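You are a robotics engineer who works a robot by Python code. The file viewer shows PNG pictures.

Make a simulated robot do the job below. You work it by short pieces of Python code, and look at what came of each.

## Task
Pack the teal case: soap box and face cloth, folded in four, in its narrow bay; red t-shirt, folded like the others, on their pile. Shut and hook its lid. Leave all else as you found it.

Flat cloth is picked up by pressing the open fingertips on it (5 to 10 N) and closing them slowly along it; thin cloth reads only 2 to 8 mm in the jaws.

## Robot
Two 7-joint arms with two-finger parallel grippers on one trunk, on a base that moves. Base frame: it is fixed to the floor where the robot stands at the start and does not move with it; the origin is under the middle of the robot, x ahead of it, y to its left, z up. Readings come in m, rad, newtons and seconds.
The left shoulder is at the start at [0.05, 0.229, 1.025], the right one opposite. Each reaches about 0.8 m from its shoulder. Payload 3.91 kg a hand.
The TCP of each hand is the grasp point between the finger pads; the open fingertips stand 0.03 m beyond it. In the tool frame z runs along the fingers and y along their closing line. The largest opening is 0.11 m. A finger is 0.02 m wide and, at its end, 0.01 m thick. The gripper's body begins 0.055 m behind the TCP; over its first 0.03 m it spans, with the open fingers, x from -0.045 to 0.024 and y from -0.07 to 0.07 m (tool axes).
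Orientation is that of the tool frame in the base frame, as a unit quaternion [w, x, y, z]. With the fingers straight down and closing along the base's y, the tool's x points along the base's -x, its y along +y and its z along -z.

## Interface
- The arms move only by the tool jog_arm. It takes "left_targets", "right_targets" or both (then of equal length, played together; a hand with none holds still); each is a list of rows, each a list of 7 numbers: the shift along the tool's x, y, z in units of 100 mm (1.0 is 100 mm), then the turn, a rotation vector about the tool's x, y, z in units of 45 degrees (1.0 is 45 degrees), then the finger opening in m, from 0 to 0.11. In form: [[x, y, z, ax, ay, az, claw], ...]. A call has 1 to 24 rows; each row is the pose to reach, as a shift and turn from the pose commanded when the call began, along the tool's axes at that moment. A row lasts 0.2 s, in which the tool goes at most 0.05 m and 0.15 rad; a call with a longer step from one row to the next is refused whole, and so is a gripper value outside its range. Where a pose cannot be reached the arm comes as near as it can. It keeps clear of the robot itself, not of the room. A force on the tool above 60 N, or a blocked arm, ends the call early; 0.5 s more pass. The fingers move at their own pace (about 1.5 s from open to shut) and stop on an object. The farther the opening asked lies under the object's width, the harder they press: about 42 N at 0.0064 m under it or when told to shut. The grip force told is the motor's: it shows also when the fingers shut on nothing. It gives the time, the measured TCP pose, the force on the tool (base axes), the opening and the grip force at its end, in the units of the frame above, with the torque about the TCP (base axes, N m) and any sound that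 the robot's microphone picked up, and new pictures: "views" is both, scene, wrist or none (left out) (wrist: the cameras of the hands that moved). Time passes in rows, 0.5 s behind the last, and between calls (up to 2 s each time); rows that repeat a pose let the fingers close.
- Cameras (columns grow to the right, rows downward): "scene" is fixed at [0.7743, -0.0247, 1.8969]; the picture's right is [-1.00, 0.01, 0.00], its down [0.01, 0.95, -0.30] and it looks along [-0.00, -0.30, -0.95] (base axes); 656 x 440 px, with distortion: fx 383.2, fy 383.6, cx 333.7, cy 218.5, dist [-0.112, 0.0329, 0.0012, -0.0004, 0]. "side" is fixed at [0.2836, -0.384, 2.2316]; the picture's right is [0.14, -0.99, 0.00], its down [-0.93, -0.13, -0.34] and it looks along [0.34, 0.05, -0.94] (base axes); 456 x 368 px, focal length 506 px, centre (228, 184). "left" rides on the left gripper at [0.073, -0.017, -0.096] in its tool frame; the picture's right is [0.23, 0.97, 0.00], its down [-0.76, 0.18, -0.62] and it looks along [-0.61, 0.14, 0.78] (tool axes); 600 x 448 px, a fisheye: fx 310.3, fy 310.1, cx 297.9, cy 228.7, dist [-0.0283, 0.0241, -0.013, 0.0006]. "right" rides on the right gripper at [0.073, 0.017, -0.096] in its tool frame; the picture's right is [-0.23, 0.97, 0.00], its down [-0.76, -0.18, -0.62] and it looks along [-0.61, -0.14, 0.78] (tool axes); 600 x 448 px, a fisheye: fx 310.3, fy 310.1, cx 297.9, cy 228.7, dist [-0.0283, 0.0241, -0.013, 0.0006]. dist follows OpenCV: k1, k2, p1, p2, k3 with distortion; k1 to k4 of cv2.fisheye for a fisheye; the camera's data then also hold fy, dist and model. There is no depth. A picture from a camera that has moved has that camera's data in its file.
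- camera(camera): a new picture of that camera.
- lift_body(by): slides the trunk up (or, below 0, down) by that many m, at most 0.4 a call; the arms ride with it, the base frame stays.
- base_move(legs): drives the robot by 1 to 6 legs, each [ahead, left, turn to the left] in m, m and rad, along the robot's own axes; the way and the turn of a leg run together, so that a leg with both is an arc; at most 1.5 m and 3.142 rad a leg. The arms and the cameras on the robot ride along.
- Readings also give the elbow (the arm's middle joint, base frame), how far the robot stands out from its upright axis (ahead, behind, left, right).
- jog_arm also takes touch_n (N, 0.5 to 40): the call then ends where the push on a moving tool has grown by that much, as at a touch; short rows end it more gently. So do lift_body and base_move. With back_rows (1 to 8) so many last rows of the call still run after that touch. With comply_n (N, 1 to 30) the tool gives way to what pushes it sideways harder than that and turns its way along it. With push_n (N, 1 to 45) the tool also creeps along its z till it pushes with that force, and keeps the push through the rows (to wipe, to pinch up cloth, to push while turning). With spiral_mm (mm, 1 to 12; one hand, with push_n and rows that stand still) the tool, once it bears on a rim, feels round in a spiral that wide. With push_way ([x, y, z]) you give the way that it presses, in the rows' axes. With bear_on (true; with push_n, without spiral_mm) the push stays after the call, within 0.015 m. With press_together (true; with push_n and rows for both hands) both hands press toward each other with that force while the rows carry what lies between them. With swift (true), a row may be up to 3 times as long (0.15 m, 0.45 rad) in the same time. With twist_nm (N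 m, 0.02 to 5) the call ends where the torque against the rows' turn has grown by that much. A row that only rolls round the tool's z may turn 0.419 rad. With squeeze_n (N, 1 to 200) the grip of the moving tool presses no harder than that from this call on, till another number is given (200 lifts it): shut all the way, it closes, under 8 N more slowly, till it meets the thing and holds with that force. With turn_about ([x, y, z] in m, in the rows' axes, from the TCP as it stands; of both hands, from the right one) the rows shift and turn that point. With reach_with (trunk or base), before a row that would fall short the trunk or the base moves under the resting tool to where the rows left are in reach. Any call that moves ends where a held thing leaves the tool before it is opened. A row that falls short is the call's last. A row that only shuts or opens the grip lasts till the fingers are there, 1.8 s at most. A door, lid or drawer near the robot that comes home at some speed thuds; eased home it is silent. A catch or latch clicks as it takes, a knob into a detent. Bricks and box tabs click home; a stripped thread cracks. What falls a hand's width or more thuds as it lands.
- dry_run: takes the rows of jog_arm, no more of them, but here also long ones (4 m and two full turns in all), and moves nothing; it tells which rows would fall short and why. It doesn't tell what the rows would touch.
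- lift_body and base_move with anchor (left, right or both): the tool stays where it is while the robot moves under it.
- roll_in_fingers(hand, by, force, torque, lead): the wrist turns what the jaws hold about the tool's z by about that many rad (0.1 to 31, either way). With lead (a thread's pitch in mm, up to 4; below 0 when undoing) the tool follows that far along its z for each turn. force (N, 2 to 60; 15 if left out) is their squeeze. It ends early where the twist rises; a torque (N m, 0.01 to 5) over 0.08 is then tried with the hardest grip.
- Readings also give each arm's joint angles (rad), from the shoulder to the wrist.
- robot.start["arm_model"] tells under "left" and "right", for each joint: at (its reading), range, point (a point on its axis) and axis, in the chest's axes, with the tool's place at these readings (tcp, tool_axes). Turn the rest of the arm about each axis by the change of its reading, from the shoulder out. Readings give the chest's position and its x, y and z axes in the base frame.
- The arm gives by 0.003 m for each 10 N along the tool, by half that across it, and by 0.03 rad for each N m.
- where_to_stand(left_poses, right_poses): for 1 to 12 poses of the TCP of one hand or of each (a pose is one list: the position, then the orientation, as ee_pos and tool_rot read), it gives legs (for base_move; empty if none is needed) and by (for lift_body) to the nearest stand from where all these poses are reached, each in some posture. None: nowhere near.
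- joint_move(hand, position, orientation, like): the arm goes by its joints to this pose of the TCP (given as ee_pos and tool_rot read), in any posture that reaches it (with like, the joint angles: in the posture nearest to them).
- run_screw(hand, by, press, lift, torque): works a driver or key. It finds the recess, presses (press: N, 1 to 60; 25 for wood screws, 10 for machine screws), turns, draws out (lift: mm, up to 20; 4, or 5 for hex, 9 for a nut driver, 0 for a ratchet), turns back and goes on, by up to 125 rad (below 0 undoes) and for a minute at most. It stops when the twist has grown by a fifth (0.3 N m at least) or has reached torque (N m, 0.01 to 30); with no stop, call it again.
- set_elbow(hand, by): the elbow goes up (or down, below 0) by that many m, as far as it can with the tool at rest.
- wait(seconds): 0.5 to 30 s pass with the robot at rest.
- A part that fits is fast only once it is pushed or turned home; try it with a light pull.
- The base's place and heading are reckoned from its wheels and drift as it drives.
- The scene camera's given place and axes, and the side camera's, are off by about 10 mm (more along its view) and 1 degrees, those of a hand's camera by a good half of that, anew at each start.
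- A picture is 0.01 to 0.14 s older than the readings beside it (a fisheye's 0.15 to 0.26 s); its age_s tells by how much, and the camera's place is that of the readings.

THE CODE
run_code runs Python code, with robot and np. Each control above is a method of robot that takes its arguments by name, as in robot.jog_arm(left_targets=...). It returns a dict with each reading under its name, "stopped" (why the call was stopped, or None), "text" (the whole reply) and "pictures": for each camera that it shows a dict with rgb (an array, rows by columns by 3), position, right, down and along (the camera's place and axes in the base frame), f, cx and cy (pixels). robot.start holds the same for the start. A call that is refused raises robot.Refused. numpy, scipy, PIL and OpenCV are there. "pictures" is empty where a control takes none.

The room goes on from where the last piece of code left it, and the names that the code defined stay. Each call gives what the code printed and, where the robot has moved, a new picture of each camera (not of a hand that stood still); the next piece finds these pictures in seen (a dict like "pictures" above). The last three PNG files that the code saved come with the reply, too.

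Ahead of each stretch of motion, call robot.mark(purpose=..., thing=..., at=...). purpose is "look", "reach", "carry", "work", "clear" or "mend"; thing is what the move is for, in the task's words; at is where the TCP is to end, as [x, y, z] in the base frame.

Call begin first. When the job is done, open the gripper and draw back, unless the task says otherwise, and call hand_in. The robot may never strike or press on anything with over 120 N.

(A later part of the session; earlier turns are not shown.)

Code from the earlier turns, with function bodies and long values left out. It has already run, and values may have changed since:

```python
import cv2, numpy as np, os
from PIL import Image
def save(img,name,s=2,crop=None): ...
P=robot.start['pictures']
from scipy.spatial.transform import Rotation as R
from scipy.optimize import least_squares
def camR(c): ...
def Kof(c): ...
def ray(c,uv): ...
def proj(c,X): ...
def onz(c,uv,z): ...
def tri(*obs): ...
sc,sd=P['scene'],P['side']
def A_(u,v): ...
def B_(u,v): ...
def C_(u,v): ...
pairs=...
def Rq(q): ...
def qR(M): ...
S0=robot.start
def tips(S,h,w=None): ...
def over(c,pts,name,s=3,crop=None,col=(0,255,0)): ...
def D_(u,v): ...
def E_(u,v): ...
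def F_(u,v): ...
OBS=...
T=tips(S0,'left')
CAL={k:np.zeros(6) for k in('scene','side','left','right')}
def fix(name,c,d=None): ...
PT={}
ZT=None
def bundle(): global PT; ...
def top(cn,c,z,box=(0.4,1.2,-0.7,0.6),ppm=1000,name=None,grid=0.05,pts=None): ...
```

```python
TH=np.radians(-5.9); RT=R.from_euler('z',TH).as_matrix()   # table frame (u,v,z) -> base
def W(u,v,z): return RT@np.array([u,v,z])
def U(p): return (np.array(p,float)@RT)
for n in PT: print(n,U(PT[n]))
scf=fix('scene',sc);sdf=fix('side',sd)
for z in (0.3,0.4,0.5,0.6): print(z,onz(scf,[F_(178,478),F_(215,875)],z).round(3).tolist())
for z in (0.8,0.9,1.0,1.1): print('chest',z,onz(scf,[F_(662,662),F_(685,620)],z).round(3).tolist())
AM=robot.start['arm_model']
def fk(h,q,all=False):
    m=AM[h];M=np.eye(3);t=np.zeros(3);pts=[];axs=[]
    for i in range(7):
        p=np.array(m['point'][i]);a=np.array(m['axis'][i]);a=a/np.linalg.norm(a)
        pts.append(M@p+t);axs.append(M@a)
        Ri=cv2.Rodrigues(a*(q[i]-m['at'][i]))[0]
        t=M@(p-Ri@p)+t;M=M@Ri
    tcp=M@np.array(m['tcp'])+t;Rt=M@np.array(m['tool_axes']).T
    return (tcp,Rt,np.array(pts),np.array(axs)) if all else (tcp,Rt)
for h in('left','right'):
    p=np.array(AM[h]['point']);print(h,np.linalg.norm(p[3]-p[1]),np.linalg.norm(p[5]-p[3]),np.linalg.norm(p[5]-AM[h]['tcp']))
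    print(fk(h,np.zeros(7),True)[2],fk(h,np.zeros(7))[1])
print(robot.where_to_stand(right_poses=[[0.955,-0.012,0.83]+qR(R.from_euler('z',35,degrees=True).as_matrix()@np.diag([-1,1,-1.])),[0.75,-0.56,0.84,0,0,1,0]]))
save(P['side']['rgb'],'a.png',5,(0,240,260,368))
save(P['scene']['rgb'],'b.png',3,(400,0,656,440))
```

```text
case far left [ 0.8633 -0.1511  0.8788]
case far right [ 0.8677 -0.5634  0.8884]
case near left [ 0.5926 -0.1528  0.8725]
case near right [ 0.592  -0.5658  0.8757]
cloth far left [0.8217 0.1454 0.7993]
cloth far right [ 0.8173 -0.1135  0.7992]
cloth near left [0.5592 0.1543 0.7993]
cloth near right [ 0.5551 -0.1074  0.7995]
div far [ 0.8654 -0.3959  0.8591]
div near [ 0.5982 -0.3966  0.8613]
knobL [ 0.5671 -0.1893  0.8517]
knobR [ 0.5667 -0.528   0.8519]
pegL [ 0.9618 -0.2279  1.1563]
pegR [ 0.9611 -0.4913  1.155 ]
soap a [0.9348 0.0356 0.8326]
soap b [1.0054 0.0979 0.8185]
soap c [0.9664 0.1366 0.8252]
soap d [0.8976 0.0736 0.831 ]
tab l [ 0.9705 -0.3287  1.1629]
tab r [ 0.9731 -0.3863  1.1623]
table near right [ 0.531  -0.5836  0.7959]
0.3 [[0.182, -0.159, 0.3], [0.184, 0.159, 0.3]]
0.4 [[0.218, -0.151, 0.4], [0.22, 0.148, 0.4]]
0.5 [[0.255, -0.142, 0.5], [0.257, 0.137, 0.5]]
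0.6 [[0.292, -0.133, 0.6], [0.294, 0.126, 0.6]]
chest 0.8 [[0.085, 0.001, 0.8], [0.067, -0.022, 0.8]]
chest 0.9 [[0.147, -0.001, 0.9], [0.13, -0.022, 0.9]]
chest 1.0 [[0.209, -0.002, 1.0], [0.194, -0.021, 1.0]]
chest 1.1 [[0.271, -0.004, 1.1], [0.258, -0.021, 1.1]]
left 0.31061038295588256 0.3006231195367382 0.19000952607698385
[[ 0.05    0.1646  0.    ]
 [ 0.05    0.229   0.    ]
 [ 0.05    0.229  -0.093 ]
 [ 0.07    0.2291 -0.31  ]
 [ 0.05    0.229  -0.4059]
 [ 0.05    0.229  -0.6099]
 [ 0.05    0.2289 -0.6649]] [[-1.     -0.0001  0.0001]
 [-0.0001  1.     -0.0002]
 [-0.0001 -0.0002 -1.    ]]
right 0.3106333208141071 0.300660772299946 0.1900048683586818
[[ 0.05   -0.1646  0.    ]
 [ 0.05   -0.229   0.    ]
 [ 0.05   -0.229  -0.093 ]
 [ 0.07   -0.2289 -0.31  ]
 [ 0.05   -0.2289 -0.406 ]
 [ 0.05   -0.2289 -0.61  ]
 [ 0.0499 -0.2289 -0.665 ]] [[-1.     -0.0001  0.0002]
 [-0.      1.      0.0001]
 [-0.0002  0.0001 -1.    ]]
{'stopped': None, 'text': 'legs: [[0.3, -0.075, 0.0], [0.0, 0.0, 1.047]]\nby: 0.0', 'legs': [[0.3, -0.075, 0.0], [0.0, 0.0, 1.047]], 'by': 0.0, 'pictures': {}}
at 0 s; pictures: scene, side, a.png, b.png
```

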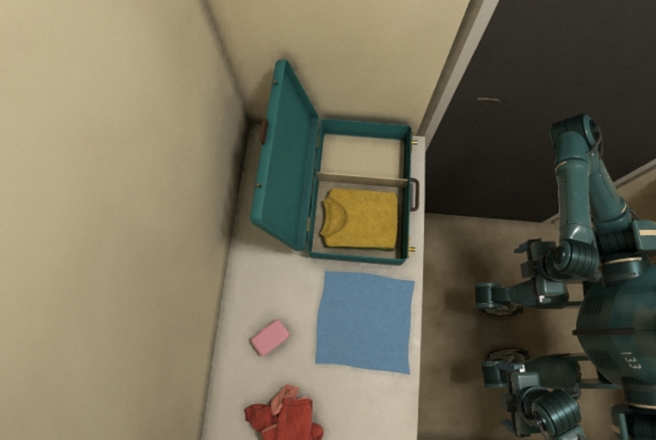

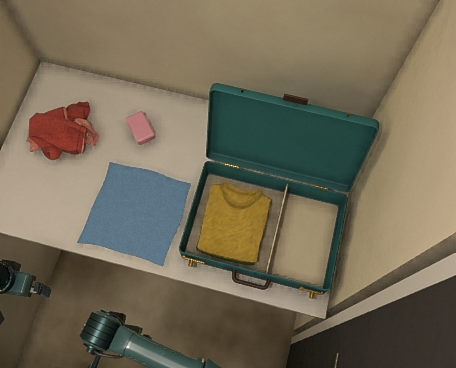

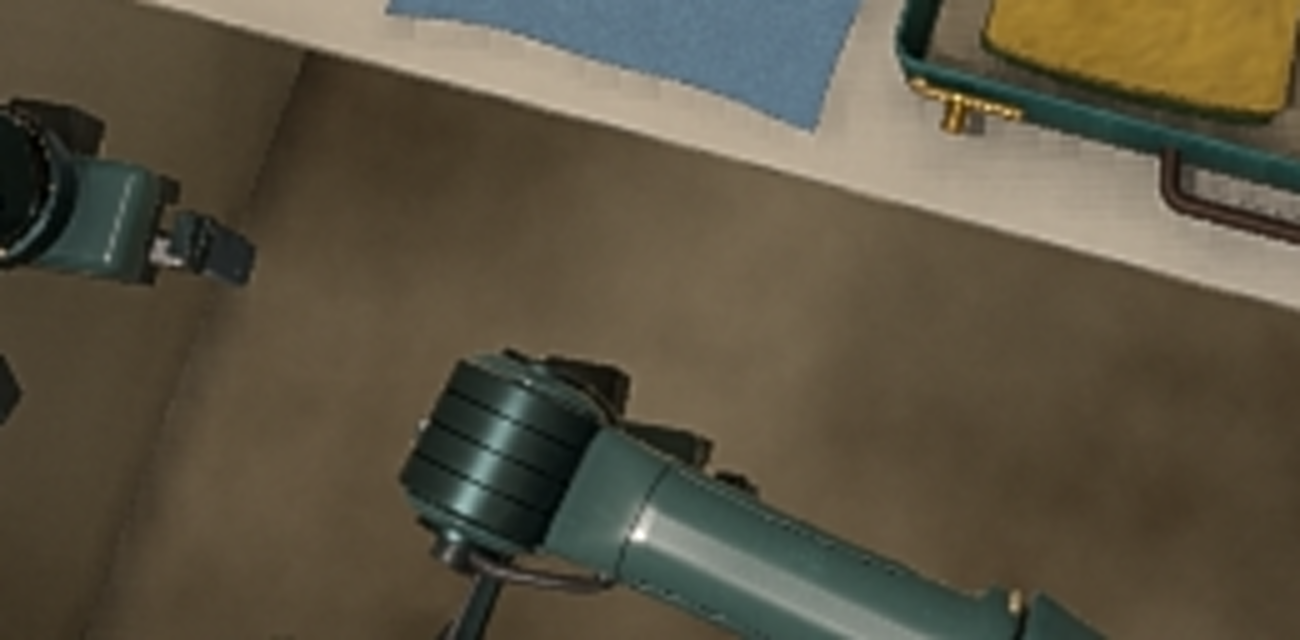

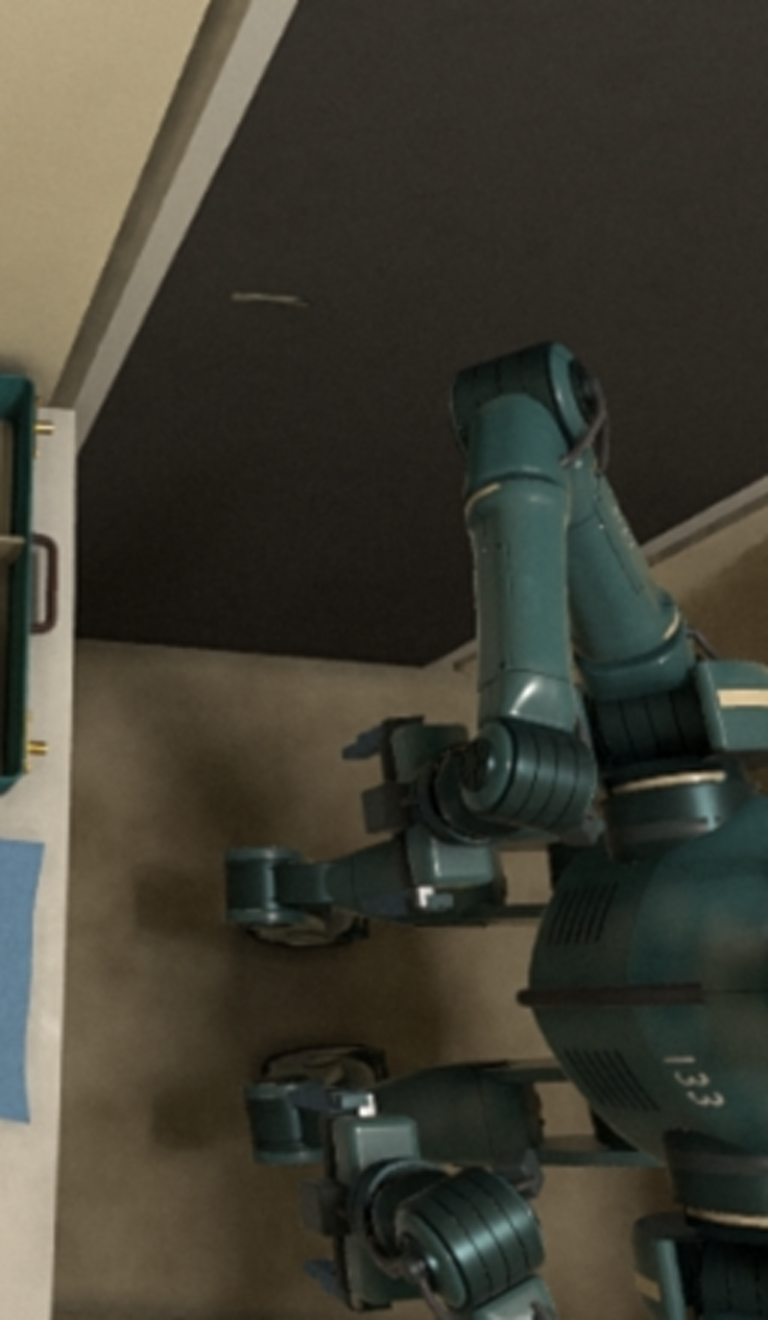

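```python
lf=fix('left',P['left']);rf=fix('right',P['right'])
print('left wall foot',U(onz(lf,[D_(925,10),D_(790,305)],0)),U(onz(sdf,[(303/5,240+52/5),(125/5,240+550/5)],0)))
print('back wall foot',U(onz(lf,[D_(105,125)],0)))
print('table left edge',U(onz(lf,[D_(1030,643),D_(1083,583)],0.797)))
print('door foot',U(onz(scf,[(400+80/3,637/3),(400+425/3,665/3)],0)))
def onv(c,uv,v):
    d=U(ray(c,uv));p=U(c['position']);t=(v-p[1])/d[:,1];return p+d*t[:,None]
def onu(c,uv,u):
    d=U(ray(c,uv));p=U(c['position']);t=(u-p[0])/d[:,0];return p+d*t[:,None]
for v in(-0.58,-0.53): print('handle',onv(scf,[(400+232/3,296/3),(400+303/3,301/3)],v))
print('frame',onv(scf,[(400+78/3,455/3),(400+297/3,2/3),(400+250/3,2/3)],-0.57))
r=robot.dry_run(right_targets=[[-1,0,0,0,0,0,0.08]]);print(r)
save(P['right']['rgb'],'a.png',2);save(P['left']['rgb'],'b.png',2)
```

```text
left wall foot [[0.5229 0.4915 0.    ]
 [0.9996 0.4909 0.    ]] [[0.6351 0.4943 0.    ]
 [0.1983 0.4845 0.    ]]
back wall foot [[ 0.9944 -0.5941  0.    ]]
table left edge [[0.7072 0.4941 0.797 ]
 [0.6436 0.4929 0.797 ]]
door foot [[ 0.344  -0.5917  0.    ]
 [-0.284  -0.5937  0.    ]]
handle [[ 0.4361 -0.58    1.03  ]
 [ 0.3709 -0.58    1.0331]]
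handle [[ 0.4623 -0.53    1.0988]
 [ 0.4021 -0.53    1.1017]]
frame [[ 0.5085 -0.57    0.7147]
 [ 0.5077 -0.57    1.3639]
 [ 0.5373 -0.57    1.3601]]
{'stopped': None, 'text': 'every row is in reach', 'every row is in reach': '', 'pictures': {}}
at 0 s; pictures: scene, side, a.png, b.png
```

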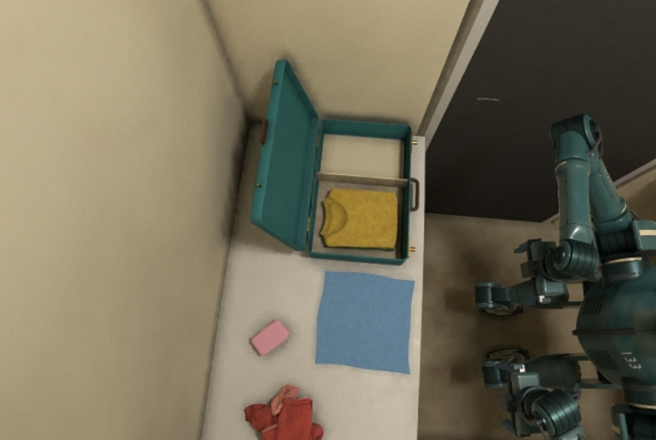

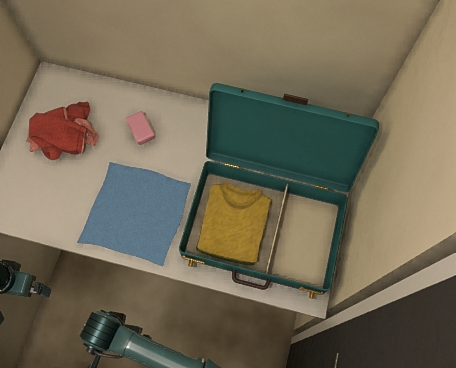

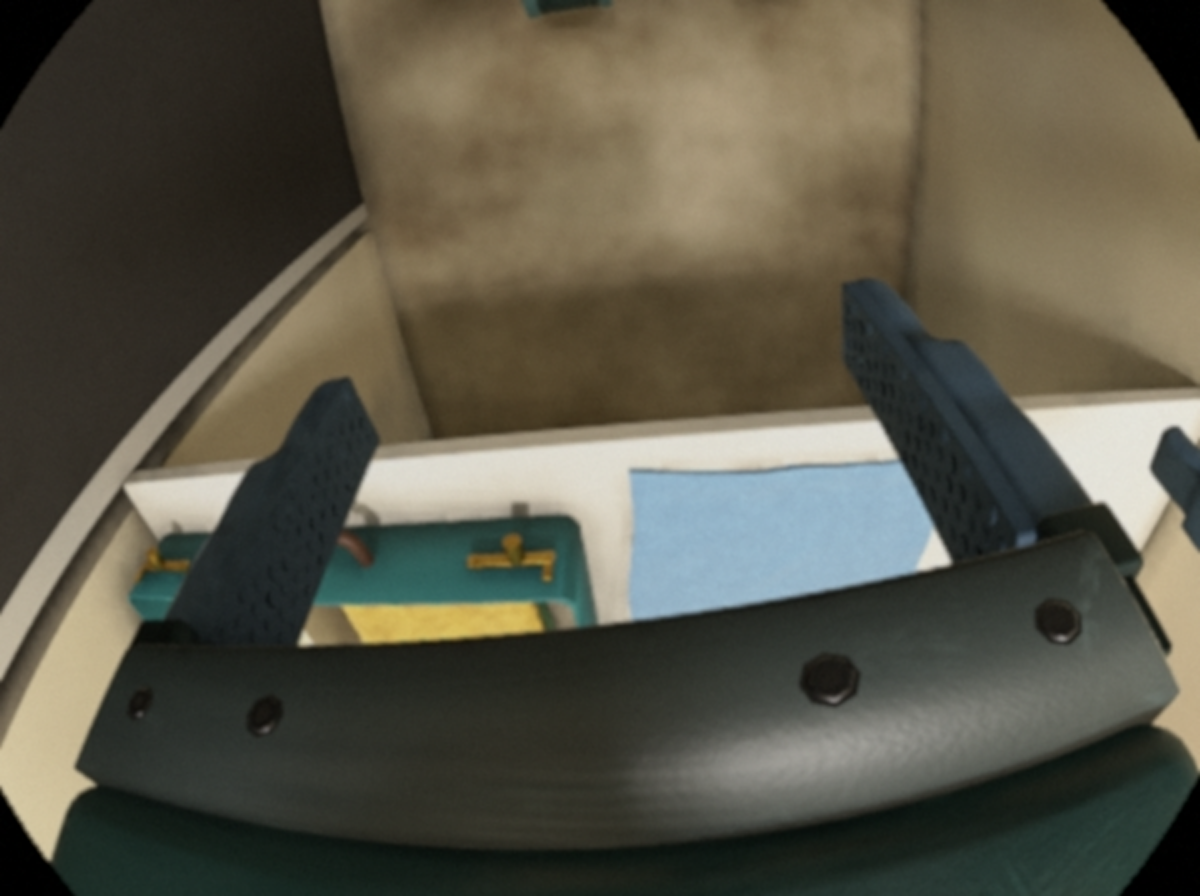

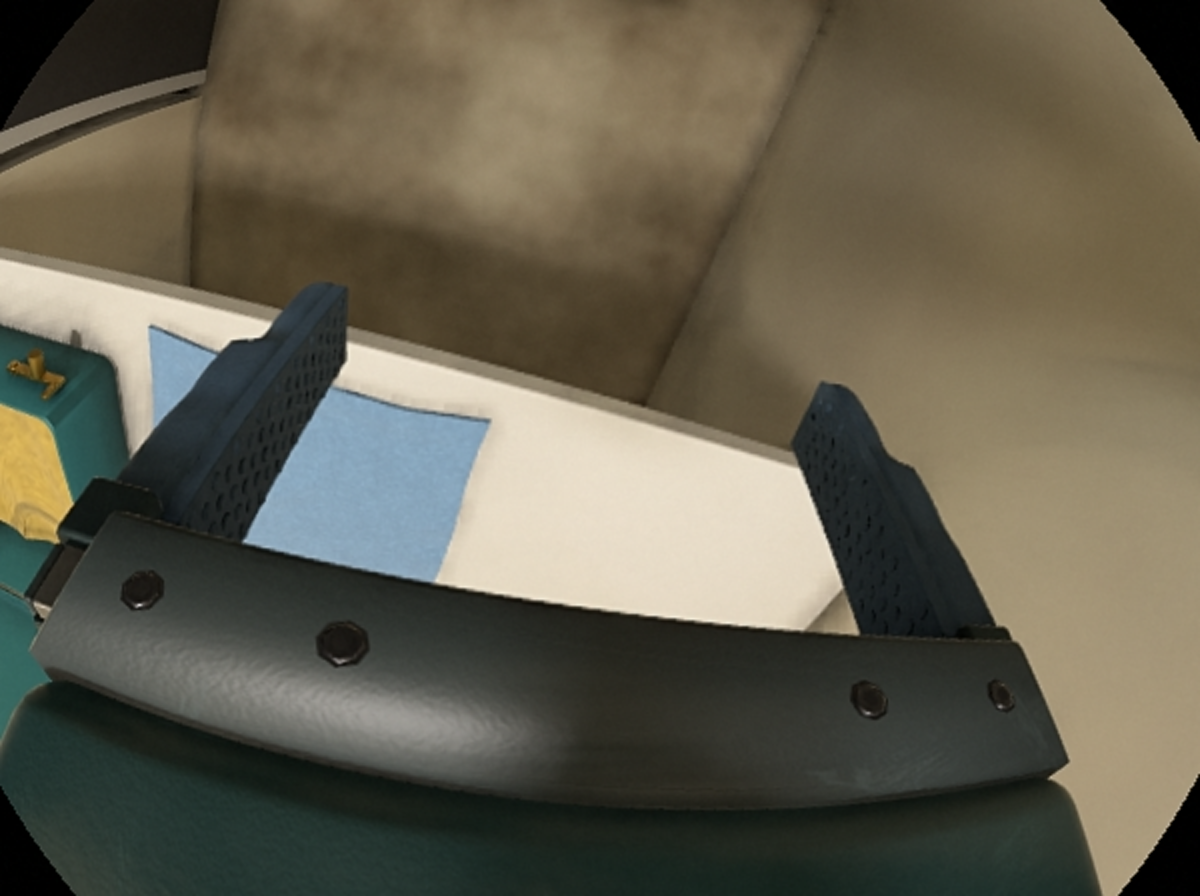

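```python
S=dict(robot.start)
DOWN=np.diag([-1,1,-1.])
def Rz(d): return R.from_euler('z',d,degrees=True).as_matrix()
def Ry(d): return R.from_euler('y',d,degrees=True).as_matrix()
def Rx(d): return R.from_euler('x',d,degrees=True).as_matrix()
def ori(yaw=0,tilt=0,roll=0,az=None):
    # table frame; tilt>0: fingers point ahead along az (default yaw); roll>0: fingers point to the hand's left
    az=yaw if az is None else az
    return Rz(az)@Ry(-tilt)@Rz(yaw-az)@Rx(roll)@DOWN
def pose(h,s=None):
    s=s or S; return U(s[h+'_ee_pos']),RT.T@Rq(s[h+'_tool_rot'])
def chest(s=None):
    s=s or S; return U(s['chest position']),RT.T@np.array(s['chest axes']).T
def jac(h,q):
    tcp,Rt,pts,axs=fk(h,q,True); return tcp,Rt,np.r_[np.cross(axs,tcp-pts).T,axs.T],pts
def ikstep(h,q,p,M,ch,it=30):
    pc=ch[1].T@(p-ch[0]);Mc=ch[1].T@M;rg=np.array(AM[h]['range']);q=np.array(q,float)
    for i in range(it):
        tcp,Rt,J,pts=jac(h,q);e=np.r_[pc-tcp,0.3*R.from_matrix(Mc@Rt.T).as_rotvec()];J=J*np.array([1,1,1,.3,.3,.3])[:,None]
        if np.abs(e).max()<2e-4:break
        dq=J.T@np.linalg.solve(J@J.T+1e-4*np.eye(6),e);dq*=min(1,0.2/np.abs(dq).max());q=np.clip(q+dq,rg[:,0]+.02,rg[:,1]-.02)
    return q,np.abs(e).max(),ch[0]+pts@ch[1].T
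def swivels(h,p,M,ch,sw=(-70,-45,-20,0,20,40,55)):
    # elbow place for a swivel angle (0 = straight out, + = up)
    sg=1 if h=='left' else -1
    sh=ch[0]+ch[1]@np.array([0.05,sg*0.229,0]);w=p-0.19*M[:,2];d=w-sh;L=np.linalg.norm(d)
    if L>0.608: return 'too far %.3f'%L
    a=(0.3106**2-0.3006**2+L*L)/(2*L);r=np.sqrt(0.3106**2-a*a);d/=L
    o=sg*np.cross([0,0,1],d);o/=np.linalg.norm(o);up=sg*np.cross(d,o)
    out=[]
    for s in sw:
        e=sh+a*d+r*(np.cos(np.radians(s))*o+np.sin(np.radians(s))*up);f=(w-e)/np.linalg.norm(w-e)
        out.append('%d:(%.2f %.2f %.2f|%.0f)'%(s,*e,np.degrees(np.arccos(f@M[:,2]))))
    return 'L=%.3f '%L+' '.join(out)
def path(p0,M0,w0,wps,v=0.045,wv=0.135,ease=True,rnd=0.04,nmin=1):
    # wps: list of (pos,M,width); rounded corners; returns rows (pos,M,width)
    K=[(np.array(p0,float),M0,w0)]
    for p,M,w in wps: K.append((np.array(p,float) if p is not None else K[-1][0],M if M is not None else K[-1][1],w if w is not None else K[-1][2]))
    c=[max(np.linalg.norm(b[0]-a[0])/v,R.from_matrix(b[1]@a[1].T).magnitude()/wv,1e-3) for a,b in zip(K,K[1:])]
    return K,np.r_[0,np.cumsum(c)]
def samp(K,cs,s,rnd):
    def raw(s):
        s=min(max(s,0),cs[-1]);i=min(np.searchsorted(cs,s,'right')-1,len(K)-2);f=(s-cs[i])/(cs[i+1]-cs[i]);a,b=K[i],K[i+1]
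        return a[0]+f*(b[0]-a[0]),R.from_rotvec(f*R.from_matrix(b[1]@a[1].T).as_rotvec()).as_matrix()@a[1],a[2]+f*(b[2]-a[2])
    p,M,w=raw(s);r=min(rnd,s,cs[-1]-s)
    if r>1e-6: p=np.mean([raw(s+t*r)[0] for t in np.linspace(-1,1,7)],0)
    return p,M,w
CMD={}
def cur(h):
    p,M=pose(h)
    if h in CMD:
        cp,cM,cw=CMD[h]
        if cp is not None and np.linalg.norm(cp-p)<0.003 and R.from_matrix(cM@M.T).magnitude()<0.02: return cp,cM,cw
        return p,M,cw
    return p,M,S[h+'_width']
def plan(L=None,Rr=None,v=0.045,wv=0.135,rnd=0.8,hold=0,ease=True,n=None):
    H={h:w for h,w in(('left',L),('right',Rr)) if w is not None};KK={h:path(*cur(h),w,v,wv) for h,w in H.items()}
    if len(KK)==2 and len(L)==len(Rr):
        cs=np.r_[0,np.cumsum(np.maximum(np.diff(KK['left'][1]),np.diff(KK['right'][1])))];KK={h:(k[0],cs) for h,k in KK.items()}
    T=max(k[1][-1] for k in KK.values())
    N=n or int(np.ceil(T+(1.0 if ease and T>1.5 else 0)-1e-6));N=max(N,1)
    st=np.ones(N)
    if ease and N>2: st[0]=st[-1]=0.5
    fr=np.cumsum(st)/st.sum()
    return {h:[samp(K,cs,f*cs[-1],rnd) for f in fr]+[samp(K,cs,cs[-1],0)]*hold for h,(K,cs) in KK.items()}
def rel(ref,rows):
    p0,M0=ref[:2]
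    return [list(map(float,np.r_[M0.T@(p-p0)*10,R.from_matrix(M0.T@M).as_rotvec()/(np.pi/4),np.clip(w,0,0.11)])) for p,M,w in rows]
def predict(pl,s=None,q0=None,ch=None,show=True):
    s=s or S;out={}
    for h,rows in pl.items():
        q=np.array(s[h+'_joint angles']) if q0 is None else q0[h];E=[];er=0;Q=[]
        for p,M,w in rows:
            q,e,pts=ikstep(h,q,p,M,ch or chest(s));E.append(pts[3]);er=max(er,e);Q.append(q)
        E=np.array(E);Q=np.array(Q);rg=np.array(AM[h]['range']);mg=np.minimum(Q-rg[:,0],rg[:,1]-Q).min(0)
        if show: print(h,'pred n=%d err %.4f elbow v[%.3f %.3f] zmin %.2f end'%(len(rows),er,E[:,1].min(),E[:,1].max(),E[:,2].min()),E[-1].round(3),'q',q.round(2),'margin',mg.round(2))
        out[h]=q
    return out
def status(r,hs=('left','right')):
    for h in hs:
        p,M=pose(h);print(' ',h,'p',p.round(4),'z',M[:,2].round(2),'y',M[:,1].round(2),'F',U(S[h+'_force']).round(1),'w',S[h+'_width'],'g',S[h+'_grip_force'],'elb',U(S[h+'_elbow']).round(3),'q',np.round(S[h+'_joint angles'],2))
    ex=[l for l in r['text'].split('\n') if not l.startswith(('left_','right_','time_s','trunk travel','robot x','stands','chest'))]
    print('  t',r.get('time_s'),'stopped:',r['stopped'],ex)
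def upd(r):
    S.update({k:v for k,v in r.items() if k!='pictures'});return r
def run(pl,quiet=False,**kw):
    N=len(next(iter(pl.values())));i=0;nch=int(np.ceil(N/24));sz=int(np.ceil(N/nch))
    while i<N:
        a={h+'_targets':rel(cur(h),rows[i:i+sz]) for h,rows in pl.items()}
        r=upd(robot.jog_arm(**a,**kw))
        for h,rows in pl.items():
            e=rows[min(i+sz,N)-1];CMD[h]=(None,None,e[2]) if (r['stopped'] or 'push_n' in kw or 'comply_n' in kw) else e
        i+=sz
        if r['stopped']:break
    if not quiet: status(r,list(pl))
    return r
def dry(pl):
    for h,rows in pl.items():
        k=int(np.ceil(len(rows)/24));rr=rows[::-1][::k][::-1]
        print(h,'dry:',robot.dry_run(**{h+'_targets':rel(cur(h),rr)})['text'])
def mark(purpose,thing,at): robot.mark(purpose=purpose,thing=thing,at=[round(float(x),3) for x in W(*at)])
for dz in(0.05,0.12,0.2):
    ch=(np.array([0.33,-0.03,1.025+dz]),RT.T)
    print(dz)
    print(' soap',swivels('right',np.array([0.951,0.085,0.83]),ori(41,20),ch))
    print(' bay far',swivels('right',np.array([0.80,-0.478,0.835]),ori(0,20),ch))
    print(' bay near',swivels('right',np.array([0.66,-0.478,0.835]),ori(0,0),ch))
    print(' L shirt',swivels('left',np.array([0.90,0.33,0.85]),ori(0,10),ch))
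    print(' L near',swivels('left',np.array([0.6,0.33,0.83]),ori(0,0),ch))
    print(' L cloth',swivels('left',np.array([0.58,0.13,0.83]),ori(0,0),ch))
```

```text
0.05
 soap L=0.583 -70:(0.66 -0.13 0.96|80) -45:(0.68 -0.16 0.98|76) -20:(0.70 -0.18 1.01|70) 0:(0.70 -0.18 1.04|64) 20:(0.70 -0.17 1.07|58) 40:(0.70 -0.16 1.10|52) 55:(0.69 -0.14 1.12|49)
 bay far L=0.406 -70:(0.50 -0.42 0.83|108) -45:(0.46 -0.49 0.88|96) -20:(0.44 -0.54 0.97|80) 0:(0.45 -0.56 1.04|65) 20:(0.46 -0.55 1.12|50) 40:(0.50 -0.53 1.19|35) 55:(0.53 -0.49 1.23|25)
 bay near L=0.345 -70:(0.46 -0.41 0.81|134) -45:(0.40 -0.49 0.87|121) -20:(0.37 -0.54 0.96|102) 0:(0.37 -0.56 1.05|85) 20:(0.39 -0.56 1.13|69) 40:(0.43 -0.53 1.21|52) 55:(0.47 -0.50 1.25|41)
 L shirt L=0.528 -70:(0.59 0.32 0.91|105) -45:(0.58 0.37 0.95|98) -20:(0.58 0.41 1.00|87) 0:(0.58 0.42 1.06|77) 20:(0.59 0.41 1.11|67) 40:(0.60 0.38 1.15|57) 55:(0.60 0.36 1.18|51)
 L near L=0.280 -70:(0.40 0.33 0.80|138) -45:(0.37 0.42 0.86|123) -20:(0.35 0.49 0.95|103) 0:(0.36 0.51 1.05|85) 20:(0.39 0.51 1.14|67) 40:(0.42 0.47 1.22|49) 55:(0.45 0.43 1.26|36)
 L cloth L=0.242 -70:(0.45 0.27 0.79|141) -45:(0.50 0.37 0.85|124) -20:(0.54 0.42 0.95|103) 0:(0.57 0.43 1.04|85) 20:(0.58 0.41 1.14|67) 40:(0.59 0.35 1.22|48) 55:(0.58 0.30 1.27|34)
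0.12
 soap L=0.595 -70:(0.66 -0.13 1.01|69) -45:(0.67 -0.15 1.03|66) -20:(0.69 -0.16 1.05|62) 0:(0.69 -0.16 1.08|57) 20:(0.69 -0.16 1.10|53) 40:(0.69 -0.14 1.12|48) 55:(0.69 -0.13 1.13|46)
 bay far L=0.422 -70:(0.48 -0.40 0.88|97) -45:(0.45 -0.47 0.93|86) -20:(0.44 -0.53 1.01|72) 0:(0.45 -0.55 1.08|59) 20:(0.48 -0.55 1.15|44) 40:(0.52 -0.53 1.21|30) 55:(0.55 -0.51 1.25|19)
 bay near L=0.362 -70:(0.42 -0.38 0.86|122) -45:(0.38 -0.46 0.92|111) -20:(0.36 -0.53 1.00|94) 0:(0.38 -0.56 1.08|79) 20:(0.41 -0.56 1.16|63) 40:(0.45 -0.55 1.23|47) 55:(0.49 -0.52 1.27|35)
 L shirt L=0.537 -70:(0.58 0.31 0.96|96) -45:(0.57 0.36 0.99|89) -20:(0.57 0.40 1.04|79) 0:(0.58 0.41 1.09|70) 20:(0.59 0.40 1.14|61) 40:(0.61 0.38 1.18|51) 55:(0.62 0.35 1.21|46)
 L near L=0.302 -70:(0.35 0.30 0.85|124) -45:(0.33 0.40 0.91|112) -20:(0.34 0.47 1.00|95) 0:(0.36 0.51 1.08|79) 20:(0.40 0.51 1.16|62) 40:(0.45 0.48 1.23|45) 55:(0.50 0.45 1.28|31)
 L cloth L=0.267 -70:(0.39 0.29 0.85|125) -45:(0.45 0.38 0.91|112) -20:(0.52 0.42 0.99|95) 0:(0.56 0.42 1.08|79) 20:(0.60 0.40 1.16|62) 40:(0.62 0.34 1.23|45) 55:(0.63 0.28 1.28|32)
0.2
 soap too far 0.619
 bay far L=0.453 -70:(0.46 -0.38 0.95|84) -45:(0.44 -0.45 0.99|75) -20:(0.44 -0.51 1.05|62) 0:(0.46 -0.54 1.12|51) 20:(0.49 -0.55 1.18|38) 40:(0.54 -0.53 1.23|24) 55:(0.57 -0.51 1.26|14)
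 bay near L=0.396 -70:(0.40 -0.36 0.93|108) -45:(0.37 -0.44 0.98|99) -20:(0.36 -0.51 1.05|85) 0:(0.38 -0.54 1.12|71) 20:(0.42 -0.56 1.19|57) 40:(0.48 -0.55 1.25|41) 55:(0.52 -0.53 1.29|30)
 L shirt L=0.559 -70:(0.57 0.30 1.02|83) -45:(0.57 0.35 1.05|78) -20:(0.57 0.38 1.09|70) 0:(0.59 0.39 1.13|62) 20:(0.60 0.38 1.17|54) 40:(0.62 0.37 1.20|46) 55:(0.63 0.34 1.22|41)
 L near L=0.343 -70:(0.32 0.28 0.93|108) -45:(0.31 0.38 0.97|99) -20:(0.33 0.46 1.05|85) 0:(0.37 0.49 1.12|71) 20:(0.42 0.50 1.19|56) 40:(0.48 0.49 1.25|41) 55:(0.53 0.46 1.28|29)
 L cloth L=0.312 -70:(0.35 0.30 0.93|107) -45:(0.42 0.38 0.98|98) -20:(0.50 0.42 1.05|85) 0:(0.56 0.41 1.12|71) 20:(0.61 0.38 1.18|57) 40:(0.64 0.32 1.24|42) 55:(0.66 0.26 1.28|31)
at 0 s; pictures: none, as the robot has not moved
```

```python
robot.mark(purpose='reach',thing='soap box',at=[0.67,-0.205,1.22])
r=upd(robot.lift_body(by=0.17));print(r['text'])
r=upd(robot.base_move(legs=[[0.346,-0.066,0]]));print(r['text'])
```

```text
time_s: 2.6
left_ee_pos: [0.3972, 0.1267, 1.2102]
left_tool_rot: [0.005, 0.001, 1.0, 0.0]
left_force: [-0.1, 0.0, -0.2]
left_moment: [0.0, -0.03, -0.01]
left_width: 0.11
left_grip_force: 0.0
left_joint angles: [2.169, 0.623, -1.651, 1.784, 2.096, -1.726, 1.183]
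left_elbow: [0.2691, 0.3941, 1.343]
right_ee_pos: [0.3264, -0.1392, 1.2198]
right_tool_rot: [0.003, 0.0, 1.0, -0.002]
right_force: [0.0, 0.0, 0.1]
right_moment: [0.0, 0.0, 0.0]
right_width: 0.11
right_grip_force: 0.1
right_joint angles: [2.299, 0.726, -1.648, 2.012, -0.909, 1.709, -1.833]
right_elbow: [0.234, -0.4201, 1.3569]
trunk travel left (down, up): [-0.415, 0.088]
robot x, y, heading: [-0.0015, -0.0003, 0.001]
stands out: [0.44, 0.3, 0.45, 0.48]
chest position: [0.0002, -0.0001, 1.1955]
chest axes: [[1.0, 0.0, -0.0001], [0.0, 1.0, 0.0], [0.0001, 0.0, 1.0]]
time_s: 5.2
left_ee_pos: [0.7388, 0.0577, 1.2106]
left_tool_rot: [0.005, 0.004, 1.0, 0.0]
left_force: [-0.2, 0.1, 0.0]
left_moment: [-0.02, -0.04, 0.0]
left_width: 0.11
left_grip_force: 0.1
left_joint angles: [2.169, 0.621, -1.649, 1.784, 2.096, -1.726, 1.183]
left_elbow: [0.6117, 0.3251, 1.3429]
right_ee_pos: [0.666, -0.2076, 1.2194]
right_tool_rot: [0.003, 0.004, 1.0, -0.002]
right_force: [0.2, 0.1, 0.0]
right_moment: [-0.02, 0.02, 0.0]
right_width: 0.11
right_grip_force: 0.0
right_joint angles: [2.299, 0.726, -1.648, 2.012, -0.909, 1.709, -1.833]
right_elbow: [0.5709, -0.488, 1.357]
trunk travel left (down, up): [-0.416, 0.087]
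robot x, y, heading: [0.3416, -0.0667, -0.008]
stands out: [0.44, 0.3, 0.45, 0.48]
chest position: [0.3408, -0.0661, 1.1956]
chest axes: [[1.0, -0.0077, -0.0002], [0.0077, 1.0, 0.0], [0.0002, 0.0, 1.0]]
at 5 s; pictures: scene, right, left, side
```

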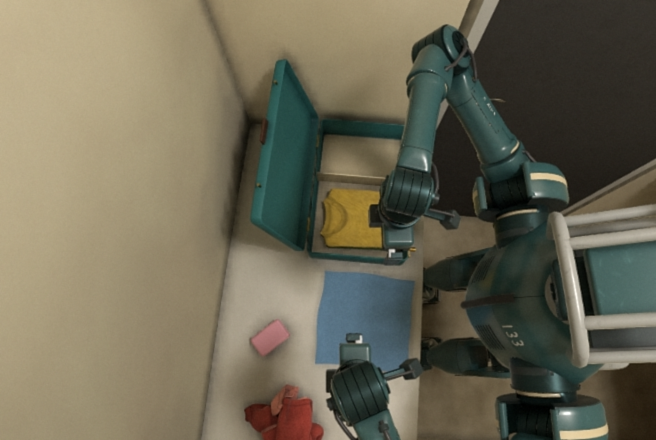

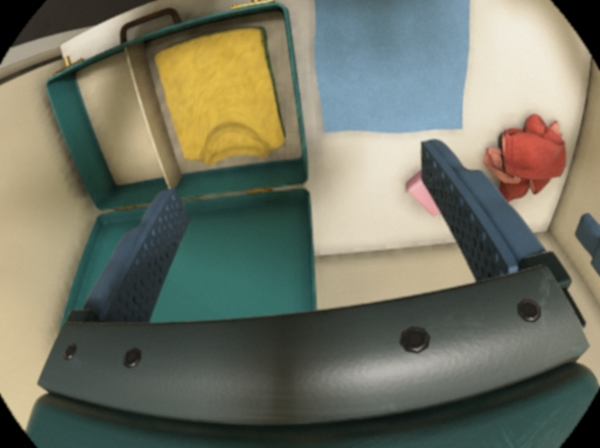

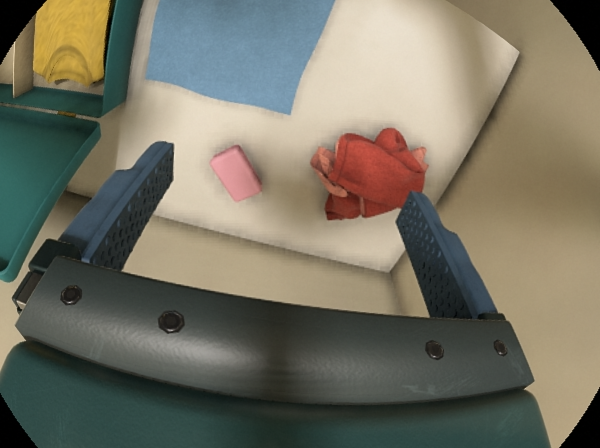

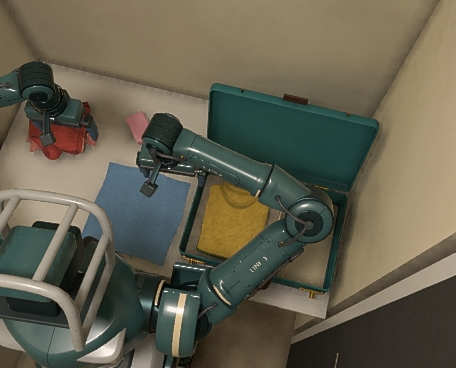

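```python
P1=dict(seen);S1=dict(S)
def topU(cn,c,z,box=(0.5,1.15,-0.62,0.52),ppm=1100,name=None,grid=0.05,pts=None,raw=False):
    c=dict(fix(cn,c))
    for k in('position','right','down','along'): c[k]=U(c[k])
    CAL['_']=np.zeros(6)
    im=top('_',c,z,box,ppm,name,grid,pts);del CAL['_'];return im
K=[U(PT[n]) for n in PT if n.startswith('cloth')]
topU('left',P1['left'],0.799,name='a.png',pts=K);topU('right',P1['right'],0.799,name='b.png',pts=K)
save(P1['left']['rgb'],'c.png',5,(190,100,450,260))
```

```text
at 5 s; pictures: a.png, b.png, c.png
```

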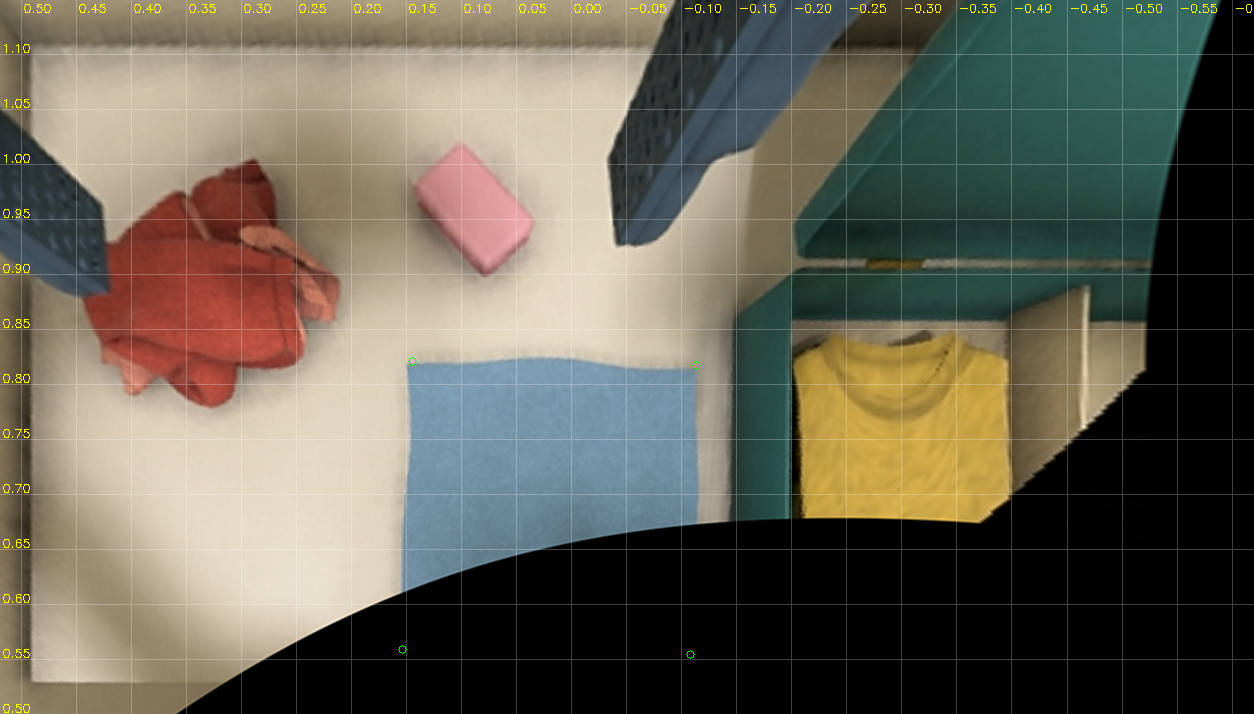

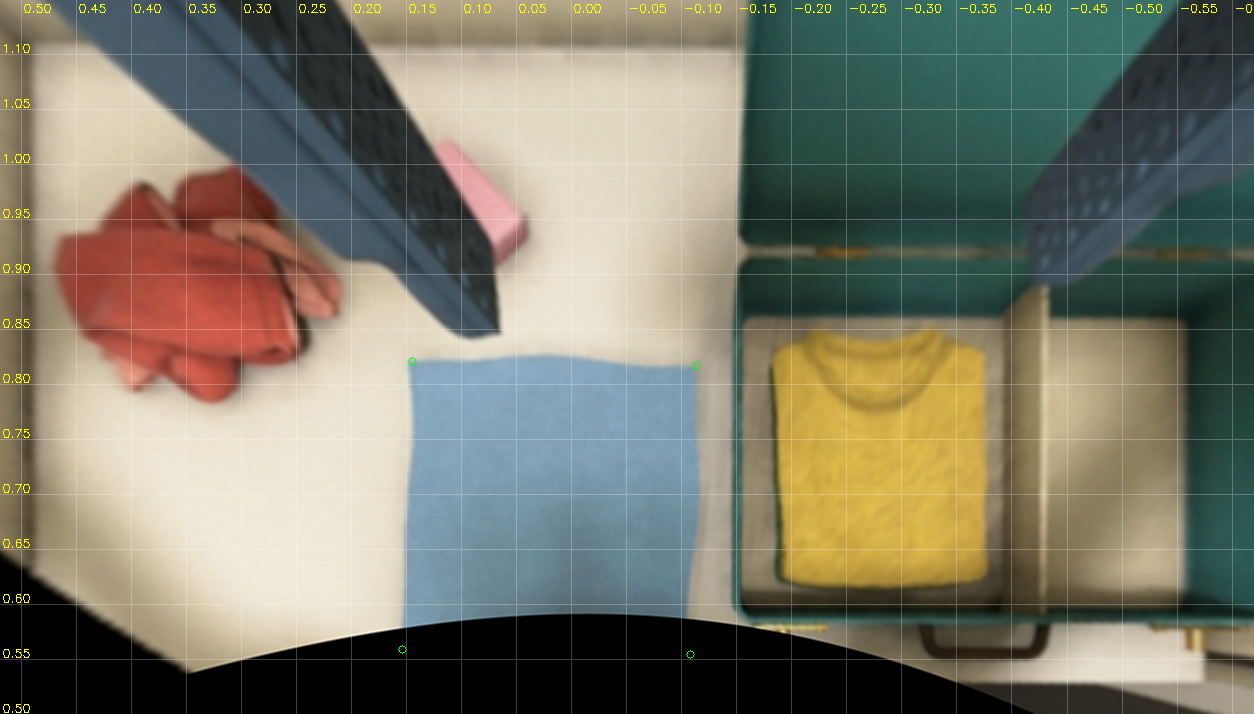

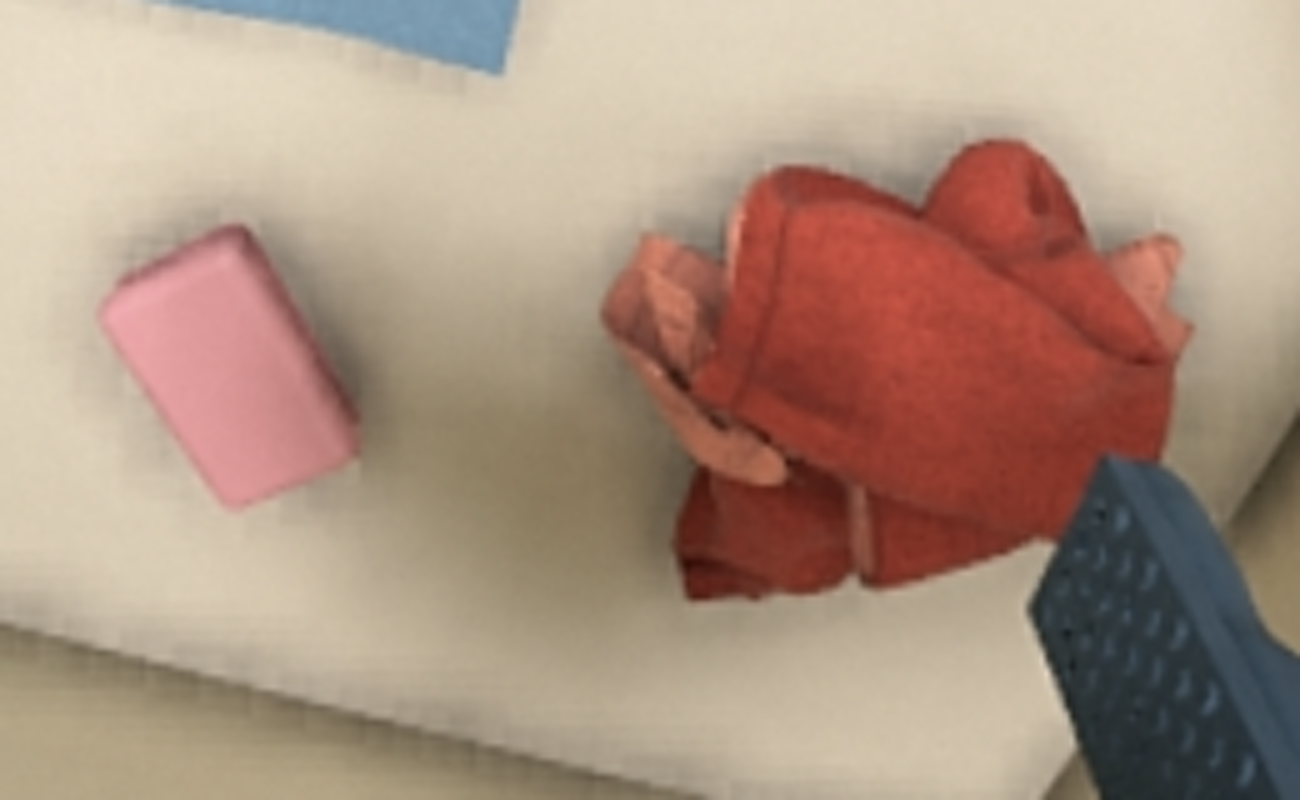

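```python
def row(ims,name): Image.fromarray(np.hstack(ims)).save(name)
box=(0.87,1.04,0.0,0.17)
row([topU(cn,c,0.829,box,2600,grid=0.02) for cn,c in(('left',P1['left']),('scene',P1['scene']),('side',sd))],'a.png')
box=(0.55,0.9,-0.6,-0.13)
row([topU(cn,c,0.803,box,1500,grid=0.05) for cn,c in(('right',P1['right']),('side',sd))],'b.png')
Mg=ori(41,22);g=np.array([0.949,0.087,0.83])
pl=plan(Rr=[(g-0.07*Mg[:,2]+[0,0,0.03],Mg,0.09),(g,Mg,0.09)]);predict(pl);dry(pl)
print(swivels('right',g,Mg,chest()))
```

```text
right pred n=13 err 0.0002 elbow v[-0.419 -0.165] zmin 1.11 end [ 0.703 -0.165  1.112] q [ 1.31 -0.14 -1.88  0.63 -1.59  0.83 -2.92] margin [0.71 0.27 0.67 0.5  1.24 0.35 0.08]
right dry: every row is in reach
L=0.592 -70:(0.65 -0.14 1.03|63) -45:(0.67 -0.16 1.05|60) -20:(0.69 -0.17 1.07|55) 0:(0.70 -0.17 1.10|50) 20:(0.70 -0.16 1.12|45) 40:(0.70 -0.15 1.15|41) 55:(0.70 -0.13 1.16|38)
at 5 s; pictures: scene, side, a.png, b.png
```

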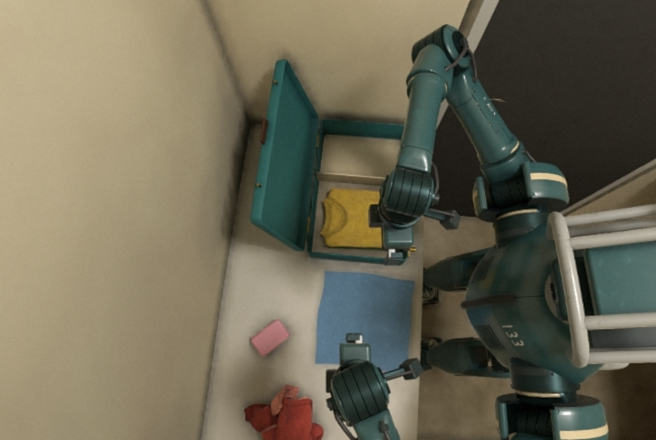

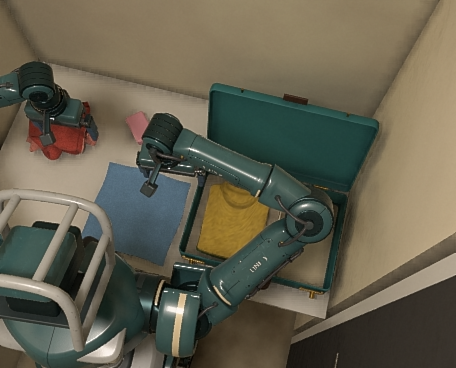

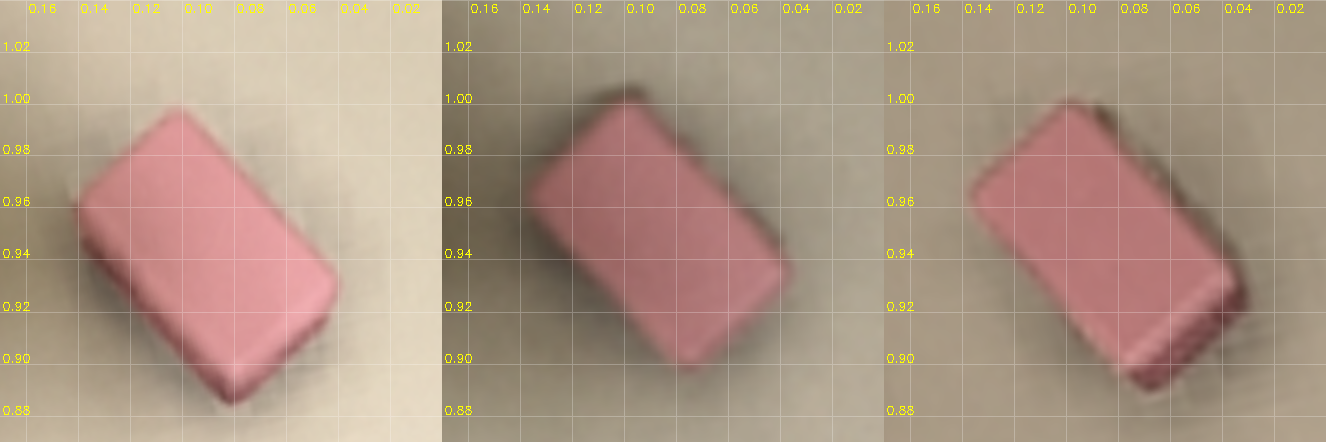

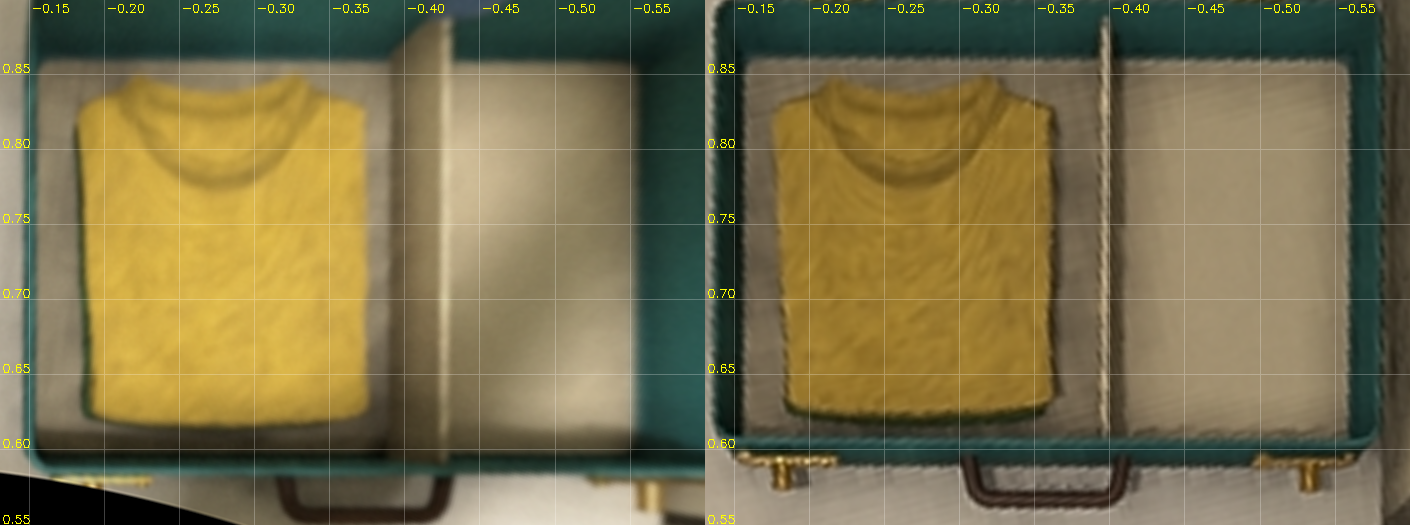

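```python
Mg=ori(42,22);g=np.array([0.943,0.083,0.835])
mark('reach','soap box',g)
pre=g-0.06*Mg[:,2]
pl=plan(Rr=[(g-0.12*Mg[:,2]+[0,0,0.02],Mg,0.085),(pre,Mg,0.085)]);predict(pl)
r=run(pl,views='wrist')
c=fix('right',r['pictures']['right'])
soap=[W(u,v,0.829) for u,v in[(1.001,0.099),(0.963,0.140),(0.894,0.078),(0.932,0.036)]]
over(c,soap+list(tips(S,'right')),'a.png',2)
```

```text
right pred n=12 err 0.0000 elbow v[-0.420 -0.223] zmin 1.16 end [ 0.725 -0.223  1.162] q [ 1.48  0.06 -1.9   1.05 -1.65  0.89 -2.7 ] margin [0.71 0.46 0.67 0.51 1.21 0.34 0.3 ]
  right p [0.9259 0.0685 0.891 ] z [ 0.28  0.25 -0.93] y [-0.67  0.74  0.  ] F [-0.2 -0.   0. ] w 0.0854 g 0.0 elb [ 0.725 -0.224  1.161] q [ 1.48  0.06 -1.88  1.06 -1.66  0.9  -2.7 ]
  t 8.0 stopped: None ["right joints allow a turn about the tool's z of: [5.76, -0.175]"]
at 8 s; pictures: scene, right, side, a.png
```

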